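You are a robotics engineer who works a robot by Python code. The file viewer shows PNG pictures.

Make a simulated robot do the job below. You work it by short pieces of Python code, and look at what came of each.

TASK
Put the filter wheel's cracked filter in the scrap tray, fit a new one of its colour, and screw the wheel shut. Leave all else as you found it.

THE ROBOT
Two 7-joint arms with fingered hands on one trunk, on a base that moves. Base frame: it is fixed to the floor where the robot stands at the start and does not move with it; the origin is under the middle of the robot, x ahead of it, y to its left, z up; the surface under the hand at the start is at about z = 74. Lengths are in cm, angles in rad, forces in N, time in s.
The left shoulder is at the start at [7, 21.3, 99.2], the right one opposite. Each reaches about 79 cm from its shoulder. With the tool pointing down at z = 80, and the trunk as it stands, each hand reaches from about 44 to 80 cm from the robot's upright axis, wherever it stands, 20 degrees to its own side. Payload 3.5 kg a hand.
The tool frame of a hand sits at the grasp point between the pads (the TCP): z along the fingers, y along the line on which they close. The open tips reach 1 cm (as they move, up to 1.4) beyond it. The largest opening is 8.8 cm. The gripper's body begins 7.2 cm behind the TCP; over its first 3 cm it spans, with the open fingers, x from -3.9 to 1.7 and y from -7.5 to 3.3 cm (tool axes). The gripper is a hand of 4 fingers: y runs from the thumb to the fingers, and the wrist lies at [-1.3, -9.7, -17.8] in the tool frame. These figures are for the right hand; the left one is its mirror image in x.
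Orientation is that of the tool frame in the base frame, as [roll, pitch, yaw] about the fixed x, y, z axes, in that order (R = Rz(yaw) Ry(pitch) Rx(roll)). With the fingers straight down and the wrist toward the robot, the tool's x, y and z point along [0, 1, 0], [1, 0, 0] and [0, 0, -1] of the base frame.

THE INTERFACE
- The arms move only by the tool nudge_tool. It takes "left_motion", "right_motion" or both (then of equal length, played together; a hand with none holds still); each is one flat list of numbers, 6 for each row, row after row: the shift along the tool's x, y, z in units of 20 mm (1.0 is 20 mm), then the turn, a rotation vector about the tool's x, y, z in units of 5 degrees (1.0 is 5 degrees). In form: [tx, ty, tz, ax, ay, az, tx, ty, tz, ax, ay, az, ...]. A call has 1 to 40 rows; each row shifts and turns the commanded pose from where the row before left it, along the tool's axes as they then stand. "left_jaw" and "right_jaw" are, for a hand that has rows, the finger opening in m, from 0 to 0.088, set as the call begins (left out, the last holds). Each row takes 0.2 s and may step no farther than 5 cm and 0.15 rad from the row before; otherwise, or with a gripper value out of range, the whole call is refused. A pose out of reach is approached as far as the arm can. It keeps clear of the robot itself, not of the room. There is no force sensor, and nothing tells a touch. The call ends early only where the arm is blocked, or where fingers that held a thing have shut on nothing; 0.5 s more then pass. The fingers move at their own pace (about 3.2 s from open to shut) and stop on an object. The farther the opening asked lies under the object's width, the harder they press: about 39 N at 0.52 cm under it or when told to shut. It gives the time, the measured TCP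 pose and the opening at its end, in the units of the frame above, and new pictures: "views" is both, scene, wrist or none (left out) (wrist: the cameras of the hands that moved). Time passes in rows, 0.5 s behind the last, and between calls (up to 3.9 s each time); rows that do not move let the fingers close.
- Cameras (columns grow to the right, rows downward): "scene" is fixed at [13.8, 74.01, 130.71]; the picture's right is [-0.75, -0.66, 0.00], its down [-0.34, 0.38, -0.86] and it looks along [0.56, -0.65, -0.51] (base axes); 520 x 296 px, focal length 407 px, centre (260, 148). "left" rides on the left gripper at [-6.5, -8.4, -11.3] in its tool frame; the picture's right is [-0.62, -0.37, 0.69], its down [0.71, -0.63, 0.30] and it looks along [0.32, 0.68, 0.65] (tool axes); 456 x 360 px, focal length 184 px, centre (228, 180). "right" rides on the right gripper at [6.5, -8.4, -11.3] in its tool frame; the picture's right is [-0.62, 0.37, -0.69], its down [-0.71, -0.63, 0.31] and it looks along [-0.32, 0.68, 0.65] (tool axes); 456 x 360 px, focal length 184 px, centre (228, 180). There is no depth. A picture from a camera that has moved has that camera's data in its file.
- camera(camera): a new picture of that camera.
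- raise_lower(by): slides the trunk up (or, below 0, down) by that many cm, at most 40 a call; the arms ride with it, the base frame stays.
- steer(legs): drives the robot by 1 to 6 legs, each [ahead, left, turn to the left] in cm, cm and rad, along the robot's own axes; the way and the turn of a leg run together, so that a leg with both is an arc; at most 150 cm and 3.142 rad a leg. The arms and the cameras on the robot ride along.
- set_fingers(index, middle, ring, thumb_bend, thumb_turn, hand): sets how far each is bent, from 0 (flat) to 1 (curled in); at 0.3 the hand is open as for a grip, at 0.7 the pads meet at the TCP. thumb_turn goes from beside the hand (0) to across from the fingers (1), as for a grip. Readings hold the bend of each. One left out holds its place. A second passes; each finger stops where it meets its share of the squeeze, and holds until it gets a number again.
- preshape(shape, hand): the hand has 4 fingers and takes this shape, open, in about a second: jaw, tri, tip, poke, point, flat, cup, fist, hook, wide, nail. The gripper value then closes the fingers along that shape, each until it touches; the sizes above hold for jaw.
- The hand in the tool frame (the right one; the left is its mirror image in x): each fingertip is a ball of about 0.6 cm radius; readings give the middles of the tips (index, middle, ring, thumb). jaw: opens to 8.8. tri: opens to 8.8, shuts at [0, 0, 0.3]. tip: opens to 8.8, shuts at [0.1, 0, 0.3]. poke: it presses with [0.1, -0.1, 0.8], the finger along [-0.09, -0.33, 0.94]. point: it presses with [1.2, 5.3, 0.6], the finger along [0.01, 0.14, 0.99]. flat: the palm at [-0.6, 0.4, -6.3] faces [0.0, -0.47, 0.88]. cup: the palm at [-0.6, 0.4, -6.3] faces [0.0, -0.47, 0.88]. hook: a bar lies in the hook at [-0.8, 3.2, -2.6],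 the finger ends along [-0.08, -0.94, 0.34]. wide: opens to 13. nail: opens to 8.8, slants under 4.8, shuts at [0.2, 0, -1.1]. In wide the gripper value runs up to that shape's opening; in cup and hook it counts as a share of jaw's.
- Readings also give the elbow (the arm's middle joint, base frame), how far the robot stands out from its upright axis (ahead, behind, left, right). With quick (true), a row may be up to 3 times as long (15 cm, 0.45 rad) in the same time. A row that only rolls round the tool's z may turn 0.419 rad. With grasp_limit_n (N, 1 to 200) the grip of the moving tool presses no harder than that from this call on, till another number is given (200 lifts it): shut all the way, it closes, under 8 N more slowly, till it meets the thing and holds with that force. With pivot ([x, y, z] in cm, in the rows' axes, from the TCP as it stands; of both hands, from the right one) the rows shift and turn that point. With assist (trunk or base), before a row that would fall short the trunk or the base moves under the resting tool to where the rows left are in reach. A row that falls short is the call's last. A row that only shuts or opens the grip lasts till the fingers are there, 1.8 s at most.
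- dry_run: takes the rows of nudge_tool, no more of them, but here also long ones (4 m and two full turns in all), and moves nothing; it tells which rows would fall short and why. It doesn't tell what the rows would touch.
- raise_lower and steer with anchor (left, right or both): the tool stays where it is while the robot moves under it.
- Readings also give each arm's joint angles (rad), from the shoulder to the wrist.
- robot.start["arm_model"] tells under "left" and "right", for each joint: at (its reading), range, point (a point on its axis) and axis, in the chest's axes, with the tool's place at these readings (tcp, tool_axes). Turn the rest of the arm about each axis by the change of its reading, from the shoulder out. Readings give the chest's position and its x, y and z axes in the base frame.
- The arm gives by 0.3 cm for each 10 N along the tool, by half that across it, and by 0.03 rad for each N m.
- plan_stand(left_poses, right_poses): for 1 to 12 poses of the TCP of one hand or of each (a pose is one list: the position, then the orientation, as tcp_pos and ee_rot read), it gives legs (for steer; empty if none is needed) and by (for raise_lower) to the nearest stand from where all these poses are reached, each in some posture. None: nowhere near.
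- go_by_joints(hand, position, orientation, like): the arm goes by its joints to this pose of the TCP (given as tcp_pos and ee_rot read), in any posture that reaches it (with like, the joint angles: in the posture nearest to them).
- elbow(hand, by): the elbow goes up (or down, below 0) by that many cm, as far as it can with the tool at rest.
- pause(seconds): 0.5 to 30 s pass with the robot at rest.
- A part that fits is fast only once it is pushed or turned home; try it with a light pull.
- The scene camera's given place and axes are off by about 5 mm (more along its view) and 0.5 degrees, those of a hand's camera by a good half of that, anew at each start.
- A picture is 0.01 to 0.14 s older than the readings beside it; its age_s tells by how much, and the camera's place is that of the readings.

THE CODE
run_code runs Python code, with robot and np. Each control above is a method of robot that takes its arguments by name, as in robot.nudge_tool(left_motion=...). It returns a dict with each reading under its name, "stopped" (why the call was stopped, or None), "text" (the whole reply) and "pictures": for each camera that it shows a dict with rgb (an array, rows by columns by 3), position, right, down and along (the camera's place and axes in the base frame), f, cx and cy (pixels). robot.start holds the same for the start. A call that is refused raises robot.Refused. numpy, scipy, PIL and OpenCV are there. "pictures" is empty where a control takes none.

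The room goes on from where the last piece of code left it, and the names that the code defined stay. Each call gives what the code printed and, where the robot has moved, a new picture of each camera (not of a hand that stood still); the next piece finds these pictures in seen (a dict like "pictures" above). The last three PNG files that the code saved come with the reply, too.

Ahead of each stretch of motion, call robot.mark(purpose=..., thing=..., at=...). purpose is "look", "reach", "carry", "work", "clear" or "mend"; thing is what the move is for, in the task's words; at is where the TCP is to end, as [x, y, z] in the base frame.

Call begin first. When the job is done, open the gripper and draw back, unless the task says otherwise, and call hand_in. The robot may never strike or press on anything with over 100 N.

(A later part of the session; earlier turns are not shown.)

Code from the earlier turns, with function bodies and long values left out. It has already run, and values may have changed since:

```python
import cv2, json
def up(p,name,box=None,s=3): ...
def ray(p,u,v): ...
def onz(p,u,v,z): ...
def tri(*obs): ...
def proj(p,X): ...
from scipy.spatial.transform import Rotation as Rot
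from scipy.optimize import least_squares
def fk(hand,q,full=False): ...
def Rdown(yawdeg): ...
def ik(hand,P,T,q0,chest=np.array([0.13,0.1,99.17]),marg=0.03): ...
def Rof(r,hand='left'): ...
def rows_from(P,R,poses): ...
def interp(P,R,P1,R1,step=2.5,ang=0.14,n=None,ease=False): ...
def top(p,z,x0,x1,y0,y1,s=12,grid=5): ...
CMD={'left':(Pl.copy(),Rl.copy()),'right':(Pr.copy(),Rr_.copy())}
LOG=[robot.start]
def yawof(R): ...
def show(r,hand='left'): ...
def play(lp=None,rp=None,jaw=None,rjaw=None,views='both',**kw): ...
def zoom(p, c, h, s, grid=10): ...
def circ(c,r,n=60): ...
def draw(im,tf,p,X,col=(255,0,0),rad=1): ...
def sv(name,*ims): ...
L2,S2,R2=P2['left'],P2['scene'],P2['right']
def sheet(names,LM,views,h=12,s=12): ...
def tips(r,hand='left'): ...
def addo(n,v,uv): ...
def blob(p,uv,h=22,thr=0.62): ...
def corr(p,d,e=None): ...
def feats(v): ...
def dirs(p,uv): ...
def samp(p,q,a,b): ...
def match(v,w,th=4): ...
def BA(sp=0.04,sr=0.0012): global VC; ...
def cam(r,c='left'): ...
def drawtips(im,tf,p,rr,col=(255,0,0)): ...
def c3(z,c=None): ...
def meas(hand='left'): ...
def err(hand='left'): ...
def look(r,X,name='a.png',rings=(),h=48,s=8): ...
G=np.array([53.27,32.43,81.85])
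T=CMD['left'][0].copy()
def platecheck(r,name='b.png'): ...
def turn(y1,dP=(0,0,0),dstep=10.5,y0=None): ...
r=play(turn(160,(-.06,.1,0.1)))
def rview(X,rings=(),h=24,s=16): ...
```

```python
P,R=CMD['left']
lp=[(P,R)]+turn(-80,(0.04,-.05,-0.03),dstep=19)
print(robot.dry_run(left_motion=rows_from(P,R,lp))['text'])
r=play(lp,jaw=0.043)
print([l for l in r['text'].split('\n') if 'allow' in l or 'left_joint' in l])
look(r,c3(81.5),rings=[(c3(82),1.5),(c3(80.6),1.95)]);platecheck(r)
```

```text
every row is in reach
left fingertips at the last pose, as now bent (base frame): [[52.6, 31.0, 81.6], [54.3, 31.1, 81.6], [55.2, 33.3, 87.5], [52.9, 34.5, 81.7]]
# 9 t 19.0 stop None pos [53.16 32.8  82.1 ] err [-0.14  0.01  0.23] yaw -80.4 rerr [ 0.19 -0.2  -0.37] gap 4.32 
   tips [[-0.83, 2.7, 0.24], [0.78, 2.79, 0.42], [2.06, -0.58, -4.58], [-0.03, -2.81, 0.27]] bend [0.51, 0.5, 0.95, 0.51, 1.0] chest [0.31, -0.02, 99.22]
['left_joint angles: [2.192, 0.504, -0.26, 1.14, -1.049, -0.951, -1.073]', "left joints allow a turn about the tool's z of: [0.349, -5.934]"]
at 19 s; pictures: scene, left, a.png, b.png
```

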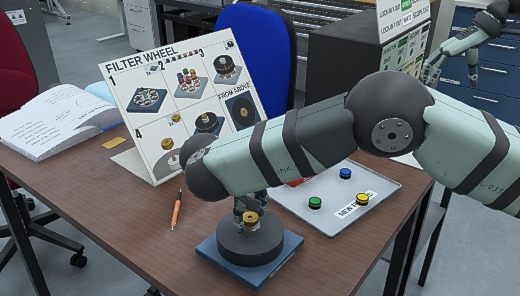

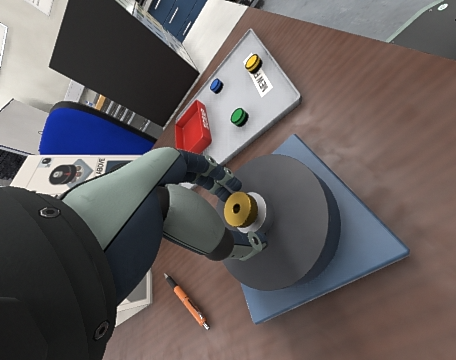

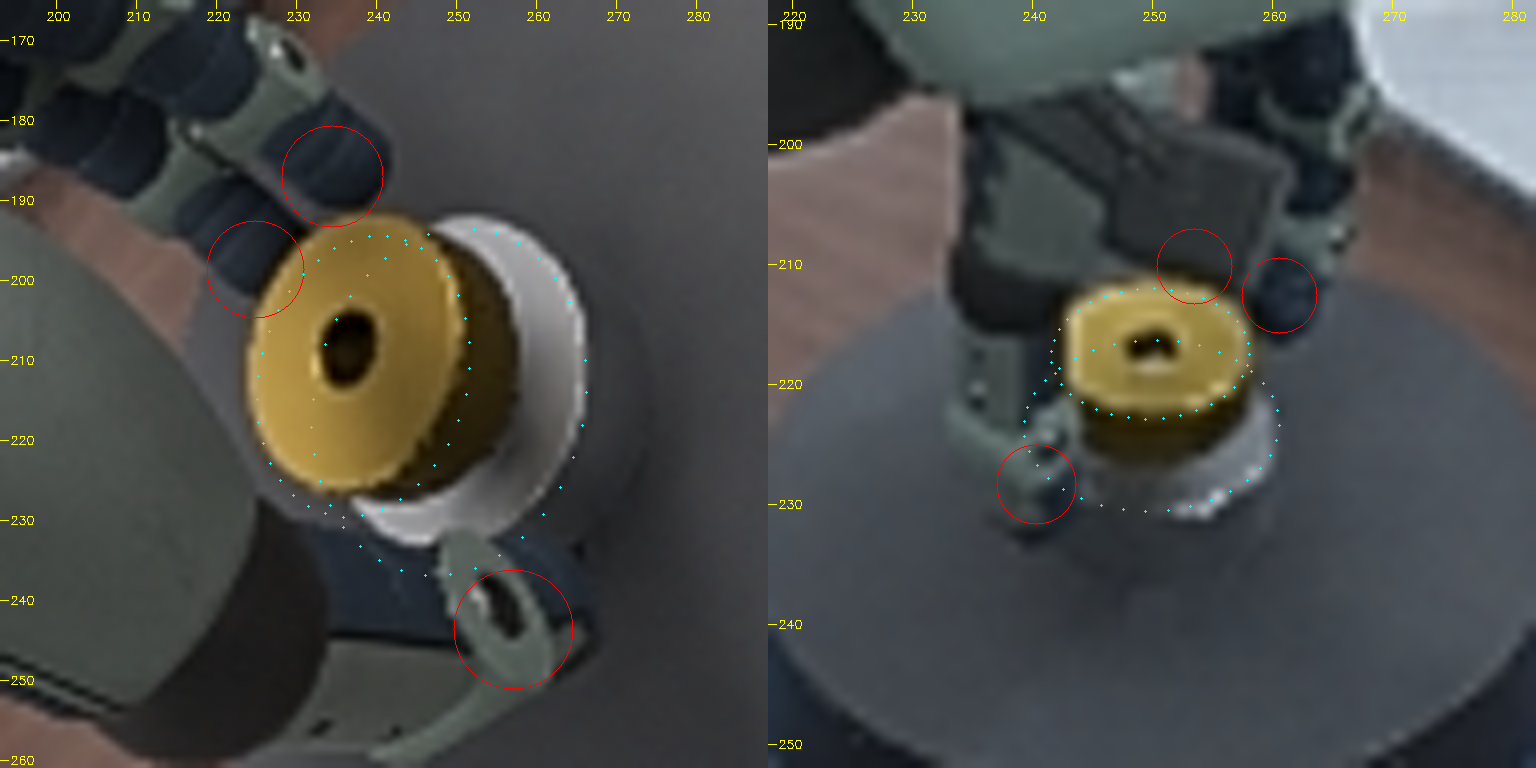

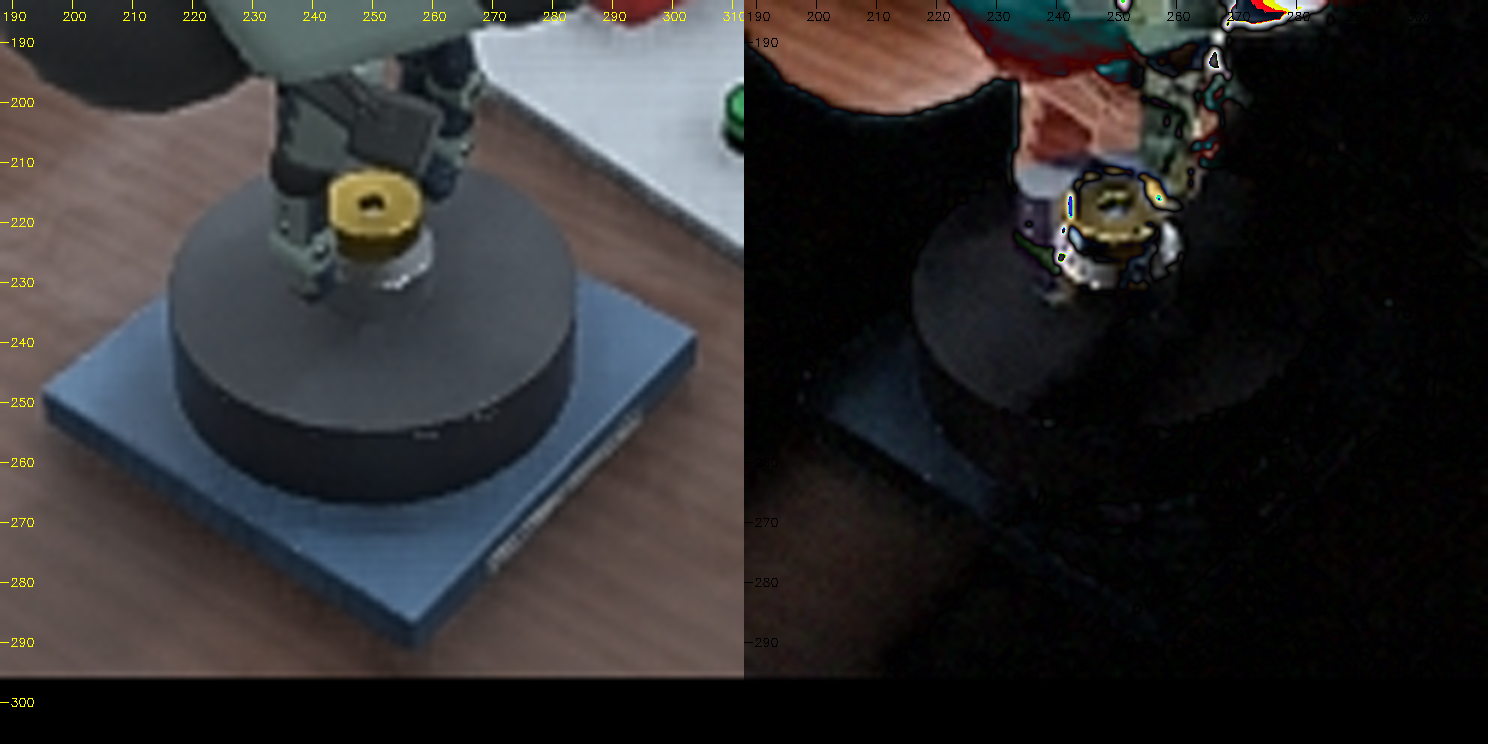

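```python
rc=robot.camera(camera='left');print(rc['text'][:300])
def Cm(p):
    C=np.array([p['right'],p['down'],p['along']],float).T;u,_,vt=np.linalg.svd(C);return u@vt
ts=[];Rs=[]
for x in LOG:
    if 'left' in x['pictures']:
        p=x['pictures']['left'];R=Rof(x);ts.append(R.T@(p['position']-np.array(x['left_tcp_pos'])));Rs.append(R.T@Cm(p))
tC=np.mean(ts,0);RC=Rot.from_matrix(Rs).mean().as_matrix();print(tC,np.std(ts,0))
def tcp_of(p):
    R=Cm(p)@RC.T;return np.array(p['position'])-R@tC,R
print(tcp_of(rc['pictures']['left'])[0],CMD['left'][0])
from scipy.ndimage import map_coordinates,gaussian_filter1d
def edges(p,c,rad,angs,w=3.0,mode='any'):
    a=np.radians(angs);E=np.stack([np.cos(a),np.sin(a),0*a],-1);Tn=np.stack([-np.sin(a),np.cos(a),0*a],-1)
    uv=proj(p,c+rad*E);t=proj(p,c+rad*E+0.01*Tn)-uv;t/=np.linalg.norm(t,axis=1)[:,None]
    n=np.stack([t[:,1],-t[:,0]],-1);n*=np.sign(((uv-proj(p,c))*n).sum(1))[:,None]
    s=np.arange(-w-1,w+1.01,0.1);pts=uv[:,None]+n[:,None]*s[None,:,None]
    im=p['rgb'].astype(float)
    v=np.stack([map_coordinates(im[...,k],[pts[...,1]-.5,pts[...,0]-.5],order=3,mode='nearest') for k in range(3)],-1)
    g=gaussian_filter1d(v,4,axis=1,order=1)*10
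    g={'any':np.linalg.norm(g,axis=2),'dark':-g.sum(2),'bright':g.sum(2),'gold':-(g[...,0]-g[...,2])}[mode]
    g[:,:10]=0;g[:,-10:]=0;k=g.argmax(1)
    return pts[np.arange(len(k)),k],g.max(1)
def fitcirc(p,c,rad,angs=None,w=3.0,mode='any',free='xy',gmin=8):
    c=np.array(c,float);angs=np.arange(0,360,4) if angs is None else angs
    idx=['xyzr'.index(k) for k in free];x=np.r_[c,rad]
    for ww in (w,min(w,1.5)):
        e,g=edges(p,x[:3],x[3],angs,ww,mode);e=e[g>gmin];D=dirs(p,e);o=np.array(p['position'])
        def f(y):
            xx=x.copy();xx[idx]=y;Q=o+D*((xx[2]-o[2])/D[:,2])[:,None]
            return np.linalg.norm(Q[:,:2]-xx[:2],axis=1)-xx[3]
        s=least_squares(f,x[idx],loss='cauchy',f_scale=0.03);x[idx]=s.x
    return x,int((abs(s.fun)<0.04).sum())
def nutinfo(p,z0=82.0):
    cv,n1=fitcirc(p,c3(78.8),6.3,w=4,free='xyr')
    kb,n2=fitcirc(p,c3(80.6,cv[:2]),1.95,w=2.5,mode='dark',free='zr')
    nt,n3=fitcirc(p,c3(z0,cv[:2]),1.5,w=2.5,mode='gold',free='zr')
    return cv,n1,kb[2:],n2,nt[2:],n3
for i in (2,3,4,5,6,7,8,9): print(i,nutinfo(cam(LOG[i])))
print(nutinfo(cam(rc)))
```

```text
taken
[ -6.55  -8.47 -11.28] [0.07 0.13 0.08]
[53.04 32.54 81.99] [53.3  32.79 81.86]
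2 (array([53.39, 32.31, 78.8 ,  6.38]), 55, array([80.19,  1.92]), 52, array([81.8 ,  1.54]), 77)
3 (array([53.39, 32.35, 78.8 ,  6.38]), 64, array([80.18,  1.93]), 51, array([81.8 ,  1.53]), 71)
4 (array([53.4 , 32.31, 78.8 ,  6.39]), 59, array([80.2 ,  1.92]), 46, array([81.8 ,  1.54]), 86)
5 (array([53.45, 32.27, 78.8 ,  6.4 ]), 55, array([80.16,  1.92]), 46, array([81.8 ,  1.54]), 66)
6 (array([53.32, 32.35, 78.8 ,  6.37]), 60, array([80.15,  1.91]), 46, array([81.8 ,  1.54]), 61)
7 (array([53.34, 32.54, 78.8 ,  6.42]), 58, array([80.24,  1.97]), 45, array([81.84,  1.57]), 52)
8 (array([53.06, 32.36, 78.8 ,  6.41]), 60, array([80.18,  1.94]), 46, array([81.87,  1.55]), 52)
9 (array([53.33, 32.03, 78.8 ,  6.41]), 53, array([80.19,  1.93]), 50, array([81.89,  1.55]), 79)
(array([53.33, 32.04, 78.8 ,  6.41]), 53, array([80.2 ,  1.94]), 52, array([81.89,  1.55]), 83)
at 19 s; pictures: none, as the robot has not moved
```

```python
tC=np.array([-6.52,-8.44,-11.29])
def intool(r,X):
    P,R=tcp_of(r['pictures']['left']);return R.T@(np.asarray(X)-P)
def nutinfo(r,z0=82.0,pr=True):
    p=cam(r)
    cv,n1=fitcirc(p,c3(79.0),6.3,w=4,free='xyz')
    dz=cv[2]-79
    kb,n2=fitcirc(p,c3(80.4+dz,cv[:2]),1.9,w=2.5,mode='dark',free='zr')
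    nt,n3=fitcirc(p,c3(z0+dz,cv[:2]),1.5,w=3,mode='gold',free='zr')
    P,R=tcp_of(r['pictures']['left'])
    Pt=P-(cv[:3]-c3(79.0))
    if pr:print('true tcp',Pt,'nut top in tool',intool(r,nt[:3]),'knob %.2f nut %.3f r %.2f'%(kb[2]-dz,nt[2]-dz,nt[3]),n1,n2,n3)
    return Pt,nt[2]-dz
C0=np.array([53.27,32.41])
for i in (2,3,4,5,6,7,8,9): nutinfo(LOG[i]);print('     read',LOG[i]['left_tcp_pos'])
```

```text
true tcp [48.78 34.84 89.91] nut top in tool [1.88 4.79 7.93] knob 80.37 nut 81.960 r 1.52 54 50 77
     read [48.7, 34.69, 89.95]
true tcp [52.78 32.33 85.3 ] nut top in tool [0.49 0.03 3.34] knob 80.36 nut 81.955 r 1.51 66 51 71
     read [52.83, 32.2, 85.41]
true tcp [53.38 32.59 81.8 ] nut top in tool [-0.13  0.15 -0.16] knob 80.38 nut 81.953 r 1.52 58 46 87
     read [53.46, 32.5, 81.89]
true tcp [53.21 32.48 81.75] nut top in tool [ 0.05  0.08 -0.21] knob 80.33 nut 81.957 r 1.51 58 48 67
     read [53.33, 32.35, 81.77]
true tcp [53.18 32.45 81.77] nut top in tool [ 0.05  0.08 -0.21] knob 80.32 nut 81.973 r 1.52 63 45 60
     read [53.29, 32.33, 81.76]
true tcp [53.28 32.43 81.82] nut top in tool [-0.   -0.02 -0.15] knob 80.42 nut 81.977 r 1.54 61 45 55
     read [53.37, 32.29, 81.77]
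true tcp [53.2  32.58 81.84] nut top in tool [ 0.13 -0.12 -0.18] knob 80.35 nut 82.021 r 1.52 61 45 51
     read [53.29, 32.47, 81.82]
true tcp [53.08 32.81 81.93] nut top in tool [ 0.12  0.43 -0.12] knob 80.36 nut 82.041 r 1.52 53 53 79
     read [53.16, 32.8, 82.1]
at 19 s; pictures: none, as the robot has not moved
```

```python
T=CMD['left'][0]+[.15,-.33,-.05]
r=play([(T,Rdown(-80))]*3,jaw=0.0,grasp_limit_n=12);nutinfo(r)
Pt,zn=nutinfo(r,pr=False)
r=play(turn(160,(0,0,0.30),dstep=12));nutinfo(r,82.15)
look(r,c3(81.5),rings=[(c3(82),1.5)]);platecheck(r)
```

```text
# 10 t 20.0 stop None pos [53.43 32.29 81.97] err [-0.02 -0.17  0.16] yaw -80.2 rerr [ 0.13 -0.21 -0.2 ] gap 2.35 
   tips [[-0.82, 1.86, 0.31], [0.82, 1.71, 0.33], [2.06, -0.58, -4.58], [0.02, -1.99, 0.31]] bend [0.59, 0.59, 0.95, 0.59, 1.0] chest [0.3, -0.04, 99.22]
true tcp [53.28 32.33 81.99] nut top in tool [ 0.01 -0.08 -0.05] knob 80.40 nut 82.041 r 1.52 54 49 57
# 11 t 24.8 stop None pos [53.4  32.22 82.18] err [-0.05 -0.24  0.07] yaw 160.1 rerr [0.16 0.28 0.11] gap 2.2 
   tips [[-0.79, 1.76, 0.29], [0.7, 1.76, 0.42], [2.11, -0.46, -5.48], [-0.08, -1.79, 0.19]] bend [0.6, 0.59, 1.0, 0.6, 1.0] chest [0.33, 0.05, 98.97]
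true tcp [53.25 32.38 82.1 ] nut top in tool [-0.04 -0.01  0.03] knob 80.31 nut 82.071 r 1.52 58 42 52
at 25 s; pictures: scene, left, a.png, b.png
```

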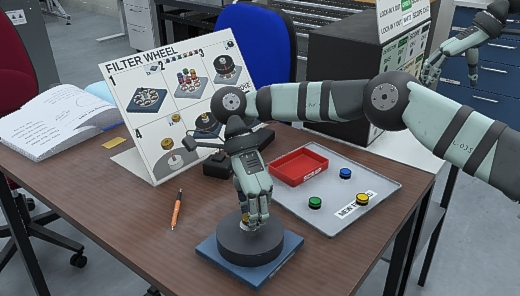

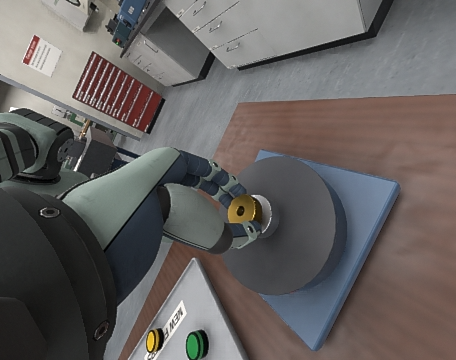

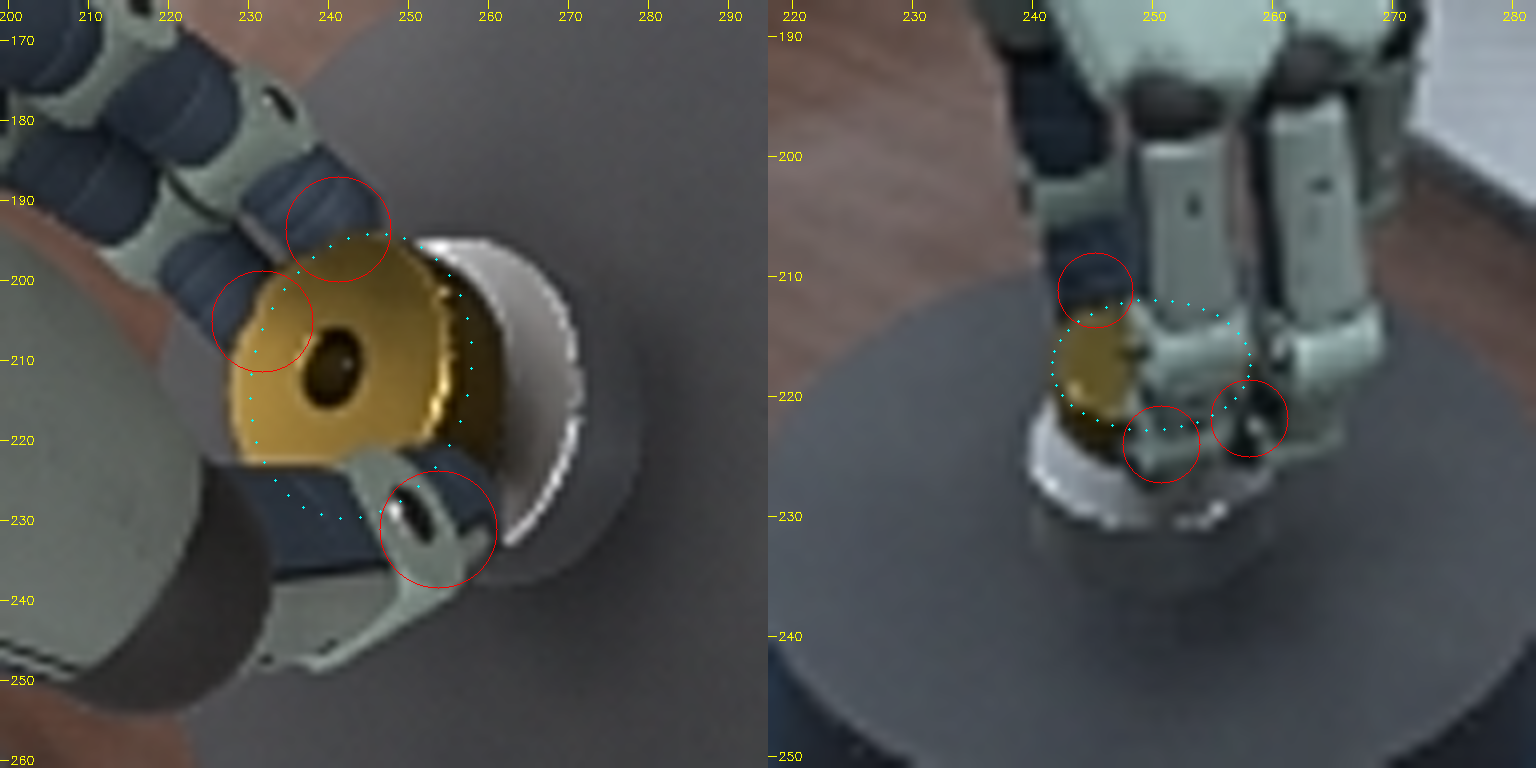

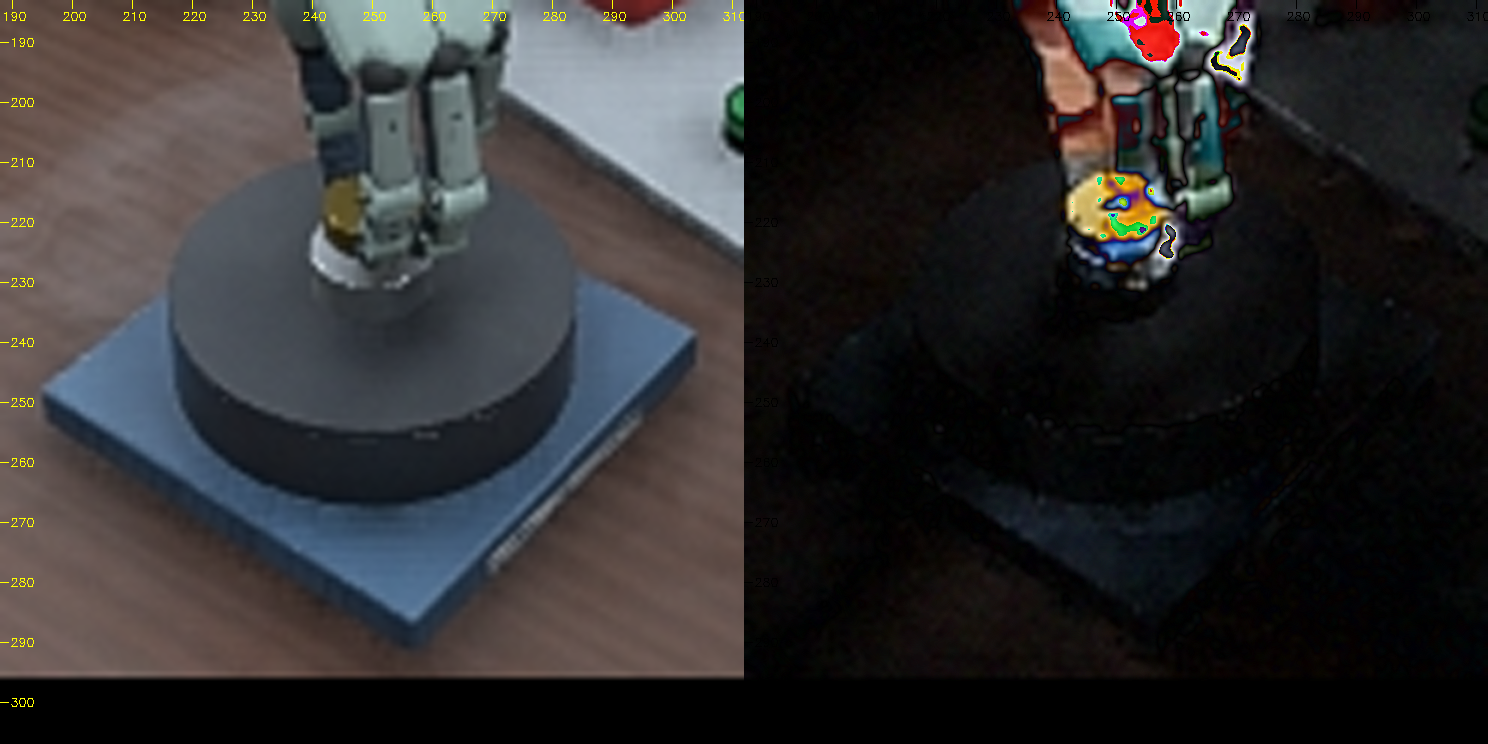

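```python
def nutinfo(r,z0=82.0,pr=True):
    p=cam(r)
    cv,n1=fitcirc(p,c3(79.0),6.3,w=4,free='xyz')
    dz=cv[2]-79
    kb,n2=fitcirc(p,c3(80.4+dz,cv[:2]),1.9,w=2.5,mode='dark',free='z')
    nt,n3=fitcirc(p,c3(z0+dz,cv[:2]),1.52,w=3.5,mode='gold',free='zr')
    P,R=tcp_of(r['pictures']['left'])
    Pt=P-(cv[:3]-c3(79.0))
    if pr:print('true tcp',Pt,'nut top in tool',intool(r,nt[:3]),'knob %.2f nut %.3f diff %.3f r %.2f'%(kb[2]-dz,nt[2]-dz,nt[2]-kb[2],nt[3]),n1,n2,n3)
    return Pt,nt[2]-dz
for i in (4,8,9,10,11):nutinfo(LOG[i])
TURNED=480
def unscrew_cycle():
    global TURNED
    zn=81.955+0.125*TURNED/360
    P,R=CMD['left']
    T=np.array([53.45,32.47,zn-0.36])
    r=play([(P,R)]+turn(-80,T-P,dstep=19),jaw=0.043)
    Pt,z=nutinfo(r,zn)
    d=np.r_[C0,z-0.24]-Pt
    assert r['stopped'] is None and np.linalg.norm(d)<0.5
    r=play([(T+0.7*d,Rdown(-80))]*3,jaw=0.0);nutinfo(r,zn)
    r=play(turn(160,np.array([53.42,32.5,zn+0.1])-CMD['left'][0],dstep=13));TURNED+=240
    Pt,z=nutinfo(r,zn+.15);print('turned',TURNED,'expected',81.955+0.125*TURNED/360)
    return r,z-(81.955+0.125*TURNED/360)
r,ex=unscrew_cycle()
look(r,c3(81.5),rings=[(c3(82),1.5)]);platecheck(r)
```

```text
true tcp [53.38 32.59 81.8 ] nut top in tool [-0.13  0.15 -0.16] knob 80.39 nut 81.953 diff 1.563 r 1.52 58 49 86
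true tcp [53.2  32.58 81.84] nut top in tool [ 0.13 -0.12 -0.18] knob 80.35 nut 82.022 diff 1.675 r 1.52 61 44 50
true tcp [53.08 32.81 81.93] nut top in tool [ 0.12  0.43 -0.12] knob 80.36 nut 82.041 diff 1.676 r 1.52 53 53 79
true tcp [53.28 32.33 81.99] nut top in tool [ 0.01 -0.08 -0.05] knob 80.39 nut 82.040 diff 1.653 r 1.52 54 46 56
true tcp [53.25 32.38 82.1 ] nut top in tool [-0.04 -0.01  0.03] knob 80.32 nut 82.071 diff 1.750 r 1.52 58 42 51
# 12 t 29.3 stop None pos [53.28 32.36 81.84] err [-0.17 -0.11  0.08] yaw -80.3 rerr [ 0.32  0.05 -0.32] gap 4.32 
   tips [[-0.67, 2.75, 0.28], [0.72, 2.83, 0.25], [2.15, -0.6, -4.74], [0.09, -2.82, 0.29]] bend [0.5, 0.5, 0.95, 0.51, 1.0] chest [0.23, 0.06, 99.19]
true tcp [53.32 32.48 81.82] nut top in tool [-0.06  0.06 -0.28] knob 80.35 nut 82.105 diff 1.754 r 1.52 57 47 82
# 13 t 31.4 stop None pos [53.35 32.36 81.89] err [-0.07 -0.06  0.1 ] yaw -80.1 rerr [ 0.25  0.1  -0.09] gap 2.31 
   tips [[-0.84, 1.56, 0.24], [0.76, 1.72, 0.35], [2.07, -0.62, -5.28], [0.05, -1.88, 0.22]] bend [0.6, 0.61, 1.0, 0.59, 1.0] chest [0.23, 0.06, 99.19]
true tcp [53.31 32.34 81.82] nut top in tool [-0.03 -0.07 -0.28] knob 80.35 nut 82.097 diff 1.747 r 1.52 53 47 64
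# 14 t 35.9 stop None pos [53.37 32.29 82.02] err [-0.05 -0.21 -0.2 ] yaw 160.1 rerr [0.25 0.19 0.11] gap 2.11 
   tips [[-0.8, 1.68, 0.22], [0.76, 1.72, 0.35], [2.02, -0.26, -5.51], [-0.1, -1.78, 0.23]] bend [0.6, 0.6, 1.0, 0.6, 1.0] chest [0.36, 0.0, 98.98]
true tcp [53.19 32.35 82.08] nut top in tool [-0.09 -0.06 -0.1 ] knob 80.35 nut 82.178 diff 1.824 r 1.54 59 45 51
turned 720 expected 82.205
at 36 s; pictures: scene, a.png, b.png
```

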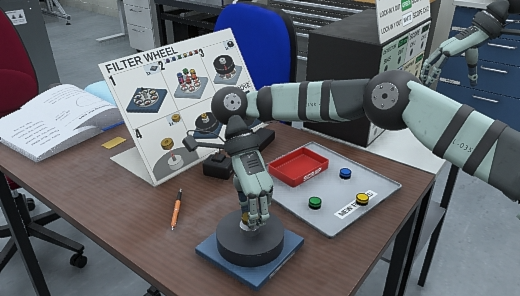

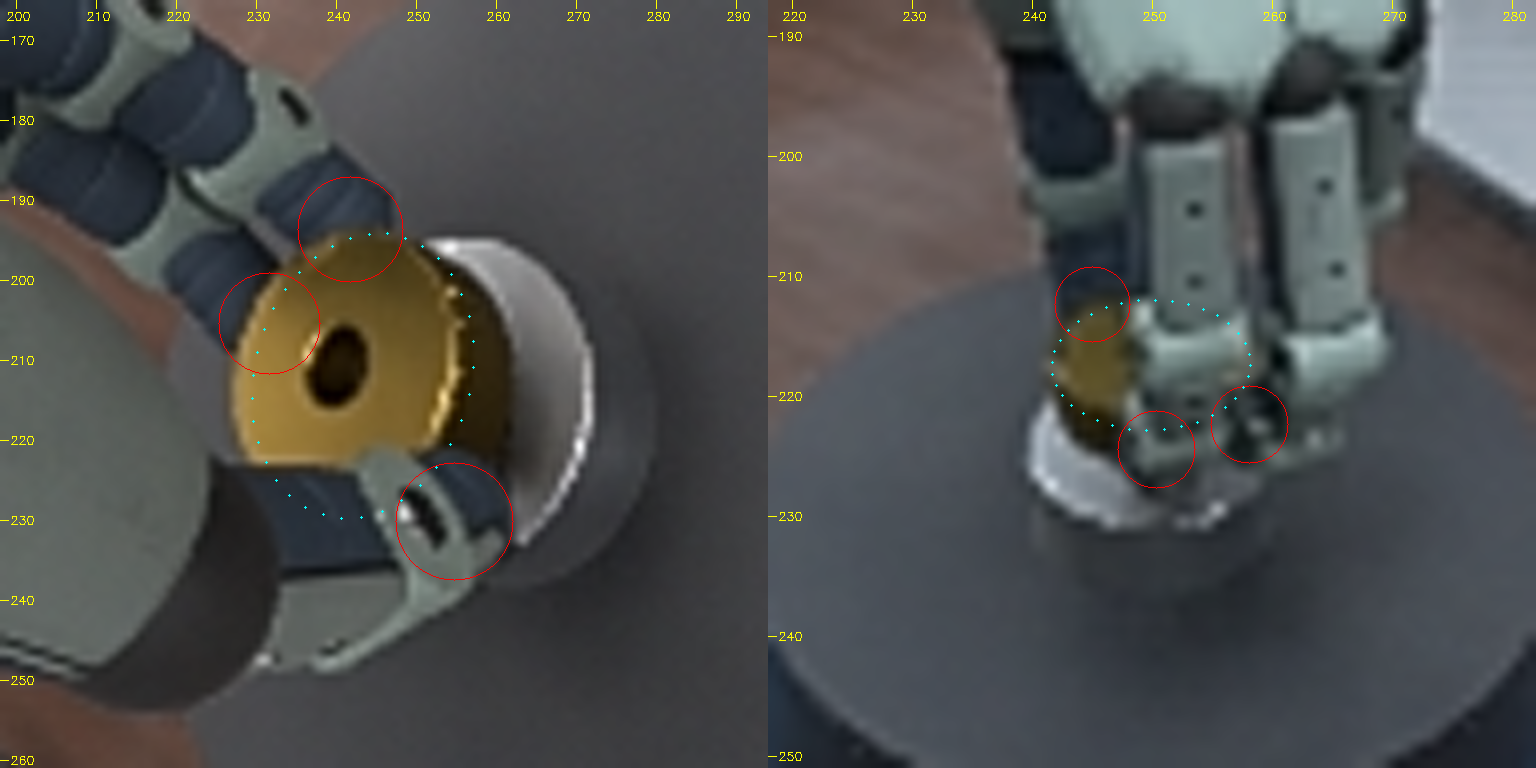

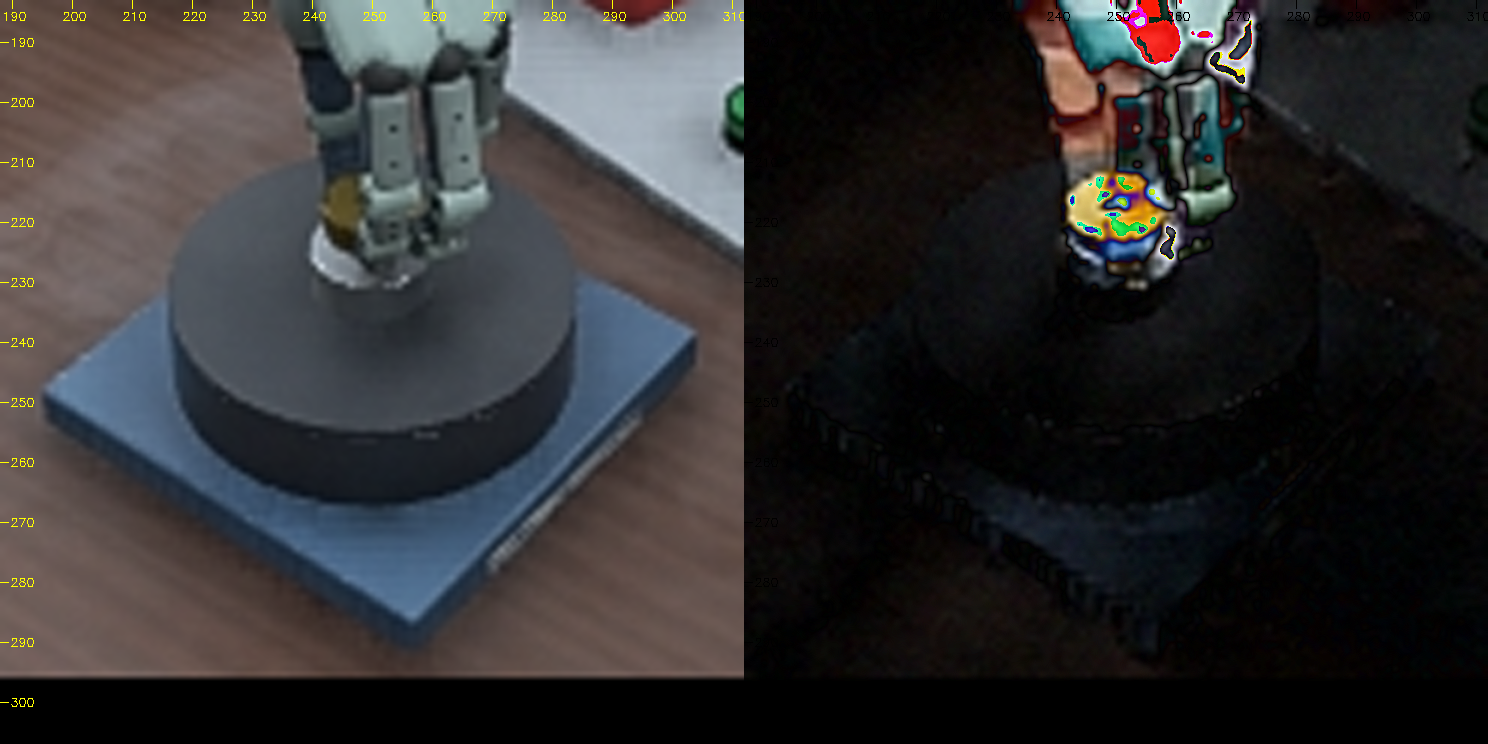

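```python
r,ex=unscrew_cycle()
look(r,c3(81.5),rings=[(c3(82),1.5)]);platecheck(r)
```

```text
# 15 t 40.5 stop None pos [53.33 32.13 81.92] err [-0.12 -0.34  0.08] yaw -80.3 rerr [-0.16  0.03 -0.32] gap 4.29 
   tips [[-0.65, 2.75, 0.29], [0.6, 2.72, 0.4], [2.06, -0.63, -4.7], [0.03, -2.98, 0.29]] bend [0.5, 0.5, 0.95, 0.51, 1.0] chest [0.18, -0.02, 99.27]
true tcp [53.21 32.27 81.89] nut top in tool [ 0.08 -0.13 -0.32] knob 80.38 nut 82.205 diff 1.824 r 1.52 57 45 85
# 16 t 41.6 stop None pos [53.27 32.36 82.05] err [-0.22 -0.21  0.15] yaw -80.2 rerr [-0.17  0.09 -0.2 ] gap 2.31 
   tips [[-0.69, 1.83, 0.37], [0.65, 1.87, 0.25], [2.06, -0.63, -4.7], [-0.01, -1.96, 0.34]] bend [0.59, 0.59, 0.95, 0.59, 1.0] chest [0.22, 0.0, 99.26]
true tcp [53.31 32.36 81.96] nut top in tool [-0.03 -0.06 -0.25] knob 80.36 nut 82.211 diff 1.854 r 1.51 61 45 59
# 17 t 46.0 stop None pos [53.35 32.23 82.21] err [-0.07 -0.27 -0.09] yaw 159.8 rerr [ 0.27  0.06 -0.24] gap 2.12 
   tips [[-0.69, 1.83, 0.36], [0.86, 1.71, 0.28], [2.14, -0.32, -5.38], [-0.18, -1.73, 0.3]] bend [0.6, 0.61, 1.0, 0.6, 1.0] chest [0.33, 0.16, 99.12]
true tcp [53.21 32.36 82.11] nut top in tool [-0.07 -0.04 -0.14] knob 80.35 nut 82.252 diff 1.903 r 1.52 58 42 48
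turned 960 expected 82.28833333333333
at 46 s; pictures: scene, a.png, b.png
```

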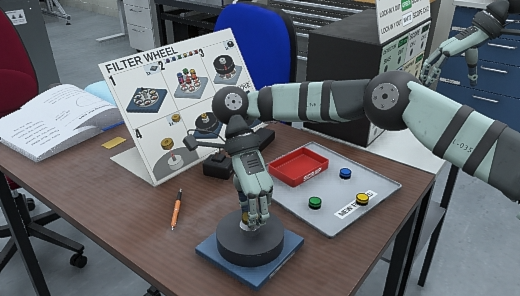

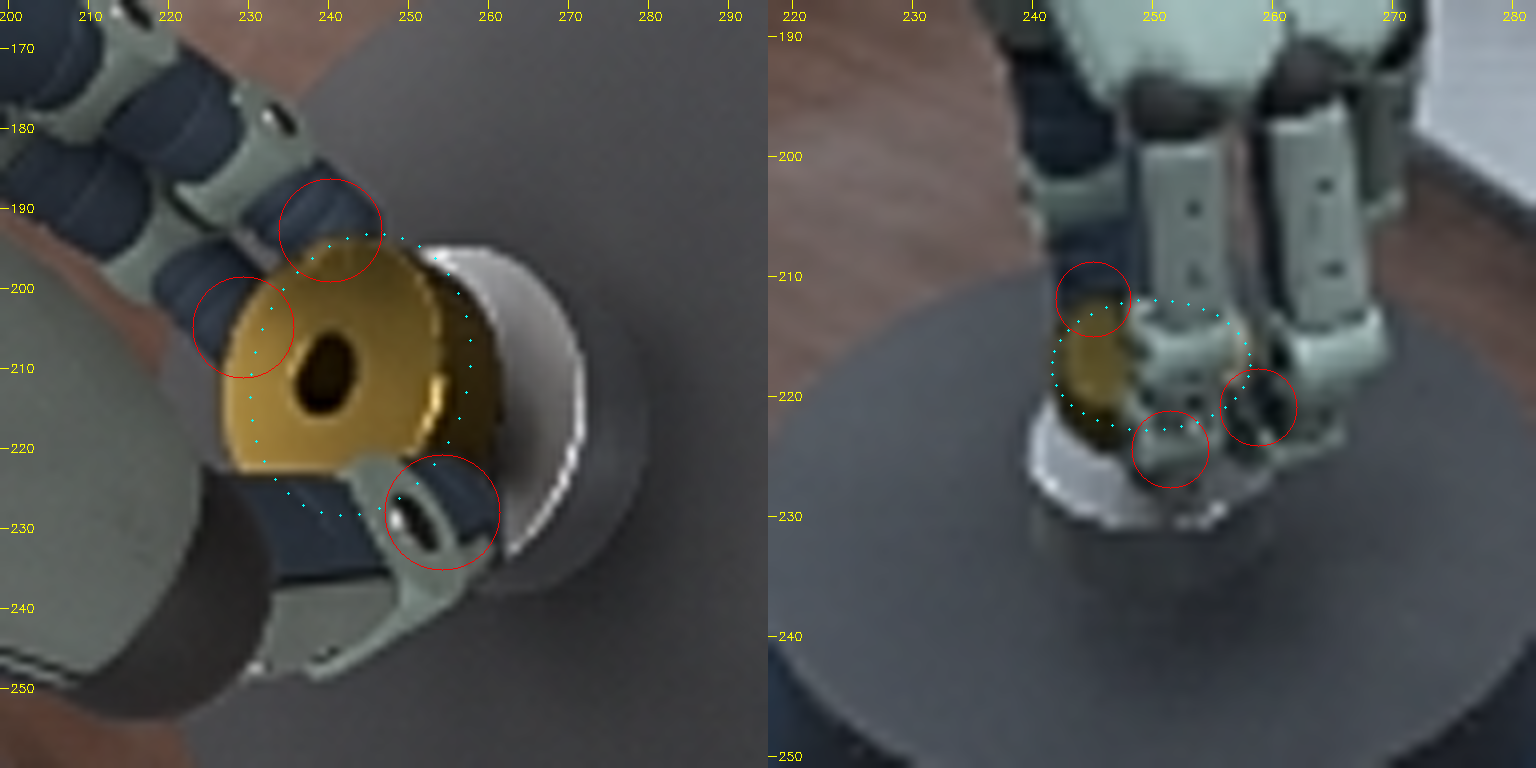

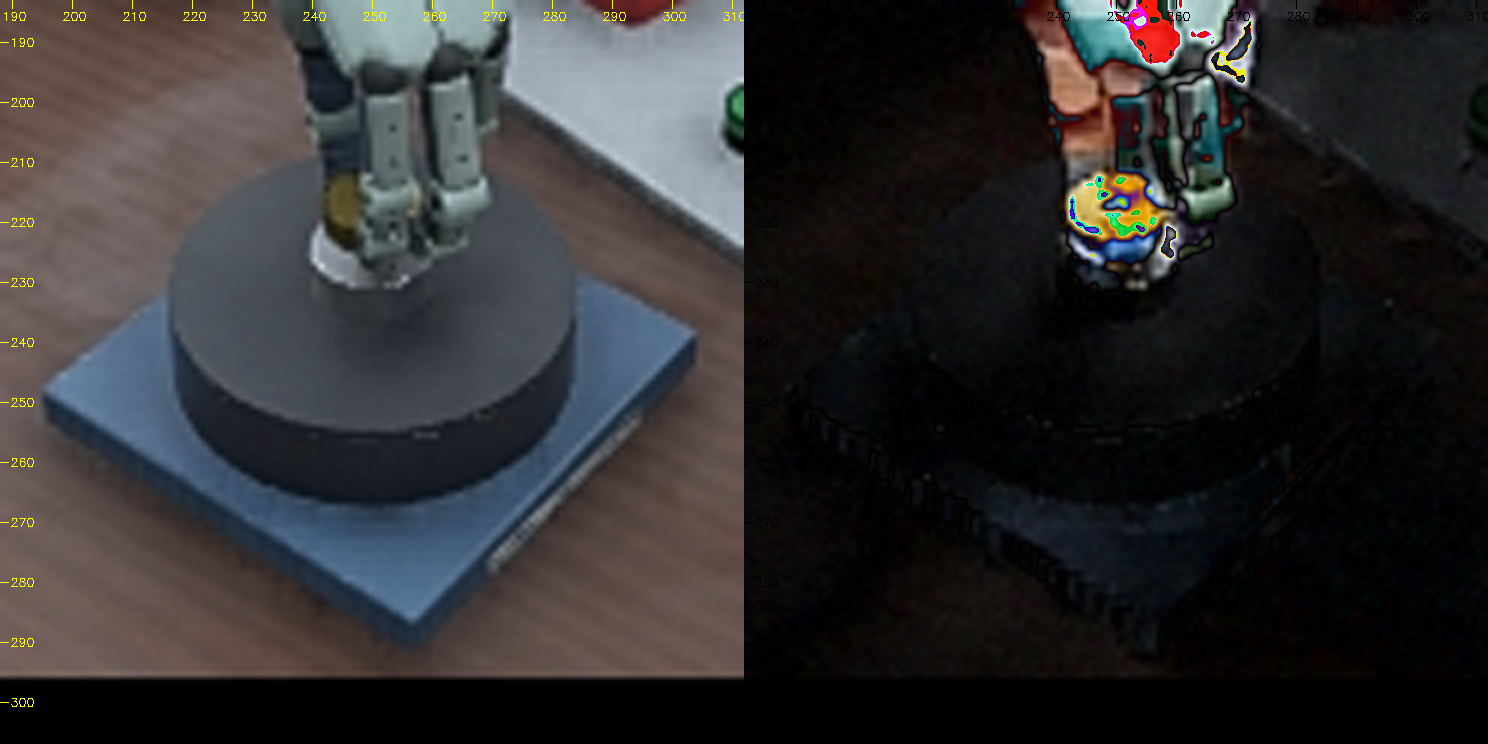

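```python
r,ex=unscrew_cycle()
look(r,c3(81.5),rings=[(c3(82),1.5)]);platecheck(r)
sv('c.png',rview(c3(81.5),[(c3(82),1.5)]))
```

```text
# 18 t 50.6 stop None pos [53.34 32.28 81.86] err [-0.11 -0.19 -0.07] yaw -80.2 rerr [ 0.2   0.04 -0.2 ] gap 4.41 
   tips [[-0.68, 2.74, 0.3], [0.76, 2.83, 0.27], [2.09, -0.58, -4.73], [-0.04, -2.84, 0.3]] bend [0.5, 0.5, 0.95, 0.52, 1.0] chest [0.29, -0.05, 99.27]
true tcp [53.21 32.47 81.84] nut top in tool [ 0.05  0.06 -0.44] knob 80.36 nut 82.280 diff 1.915 r 1.52 57 39 82
# 19 t 51.6 stop None pos [53.41 32.25 82.03] err [-0.08 -0.18 -0.04] yaw -80.1 rerr [ 0.1  -0.04 -0.09] gap 1.95 
   tips [[-0.78, 1.75, 0.53], [0.67, 1.69, 0.41], [2.09, -0.58, -4.73], [-0.06, -2.06, 0.29]] bend [0.59, 0.59, 0.95, 0.6, 1.0] chest [0.3, -0.07, 99.27]
true tcp [53.33 32.29 81.99] nut top in tool [-0.04 -0.13 -0.29] knob 80.36 nut 82.289 diff 1.927 r 1.52 59 45 59
# 20 t 56.0 stop None pos [53.37 32.3  82.26] err [-0.05 -0.2  -0.13] yaw 160.0 rerr [ 0.14  0.23 -0.01] gap 1.98 
   tips [[-0.69, 1.73, 0.44], [0.79, 1.63, 0.35], [2.09, -0.33, -5.43], [0.04, -1.74, 0.24]] bend [0.6, 0.6, 1.0, 0.6, 1.0] chest [0.29, 0.02, 99.3]
true tcp [53.23 32.42 82.21] nut top in tool [-0.   -0.04 -0.14] knob 80.36 nut 82.342 diff 1.979 r 1.55 64 47 57
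turned 1200 expected 82.37166666666667
at 56 s; pictures: scene, a.png, b.png, c.png
```

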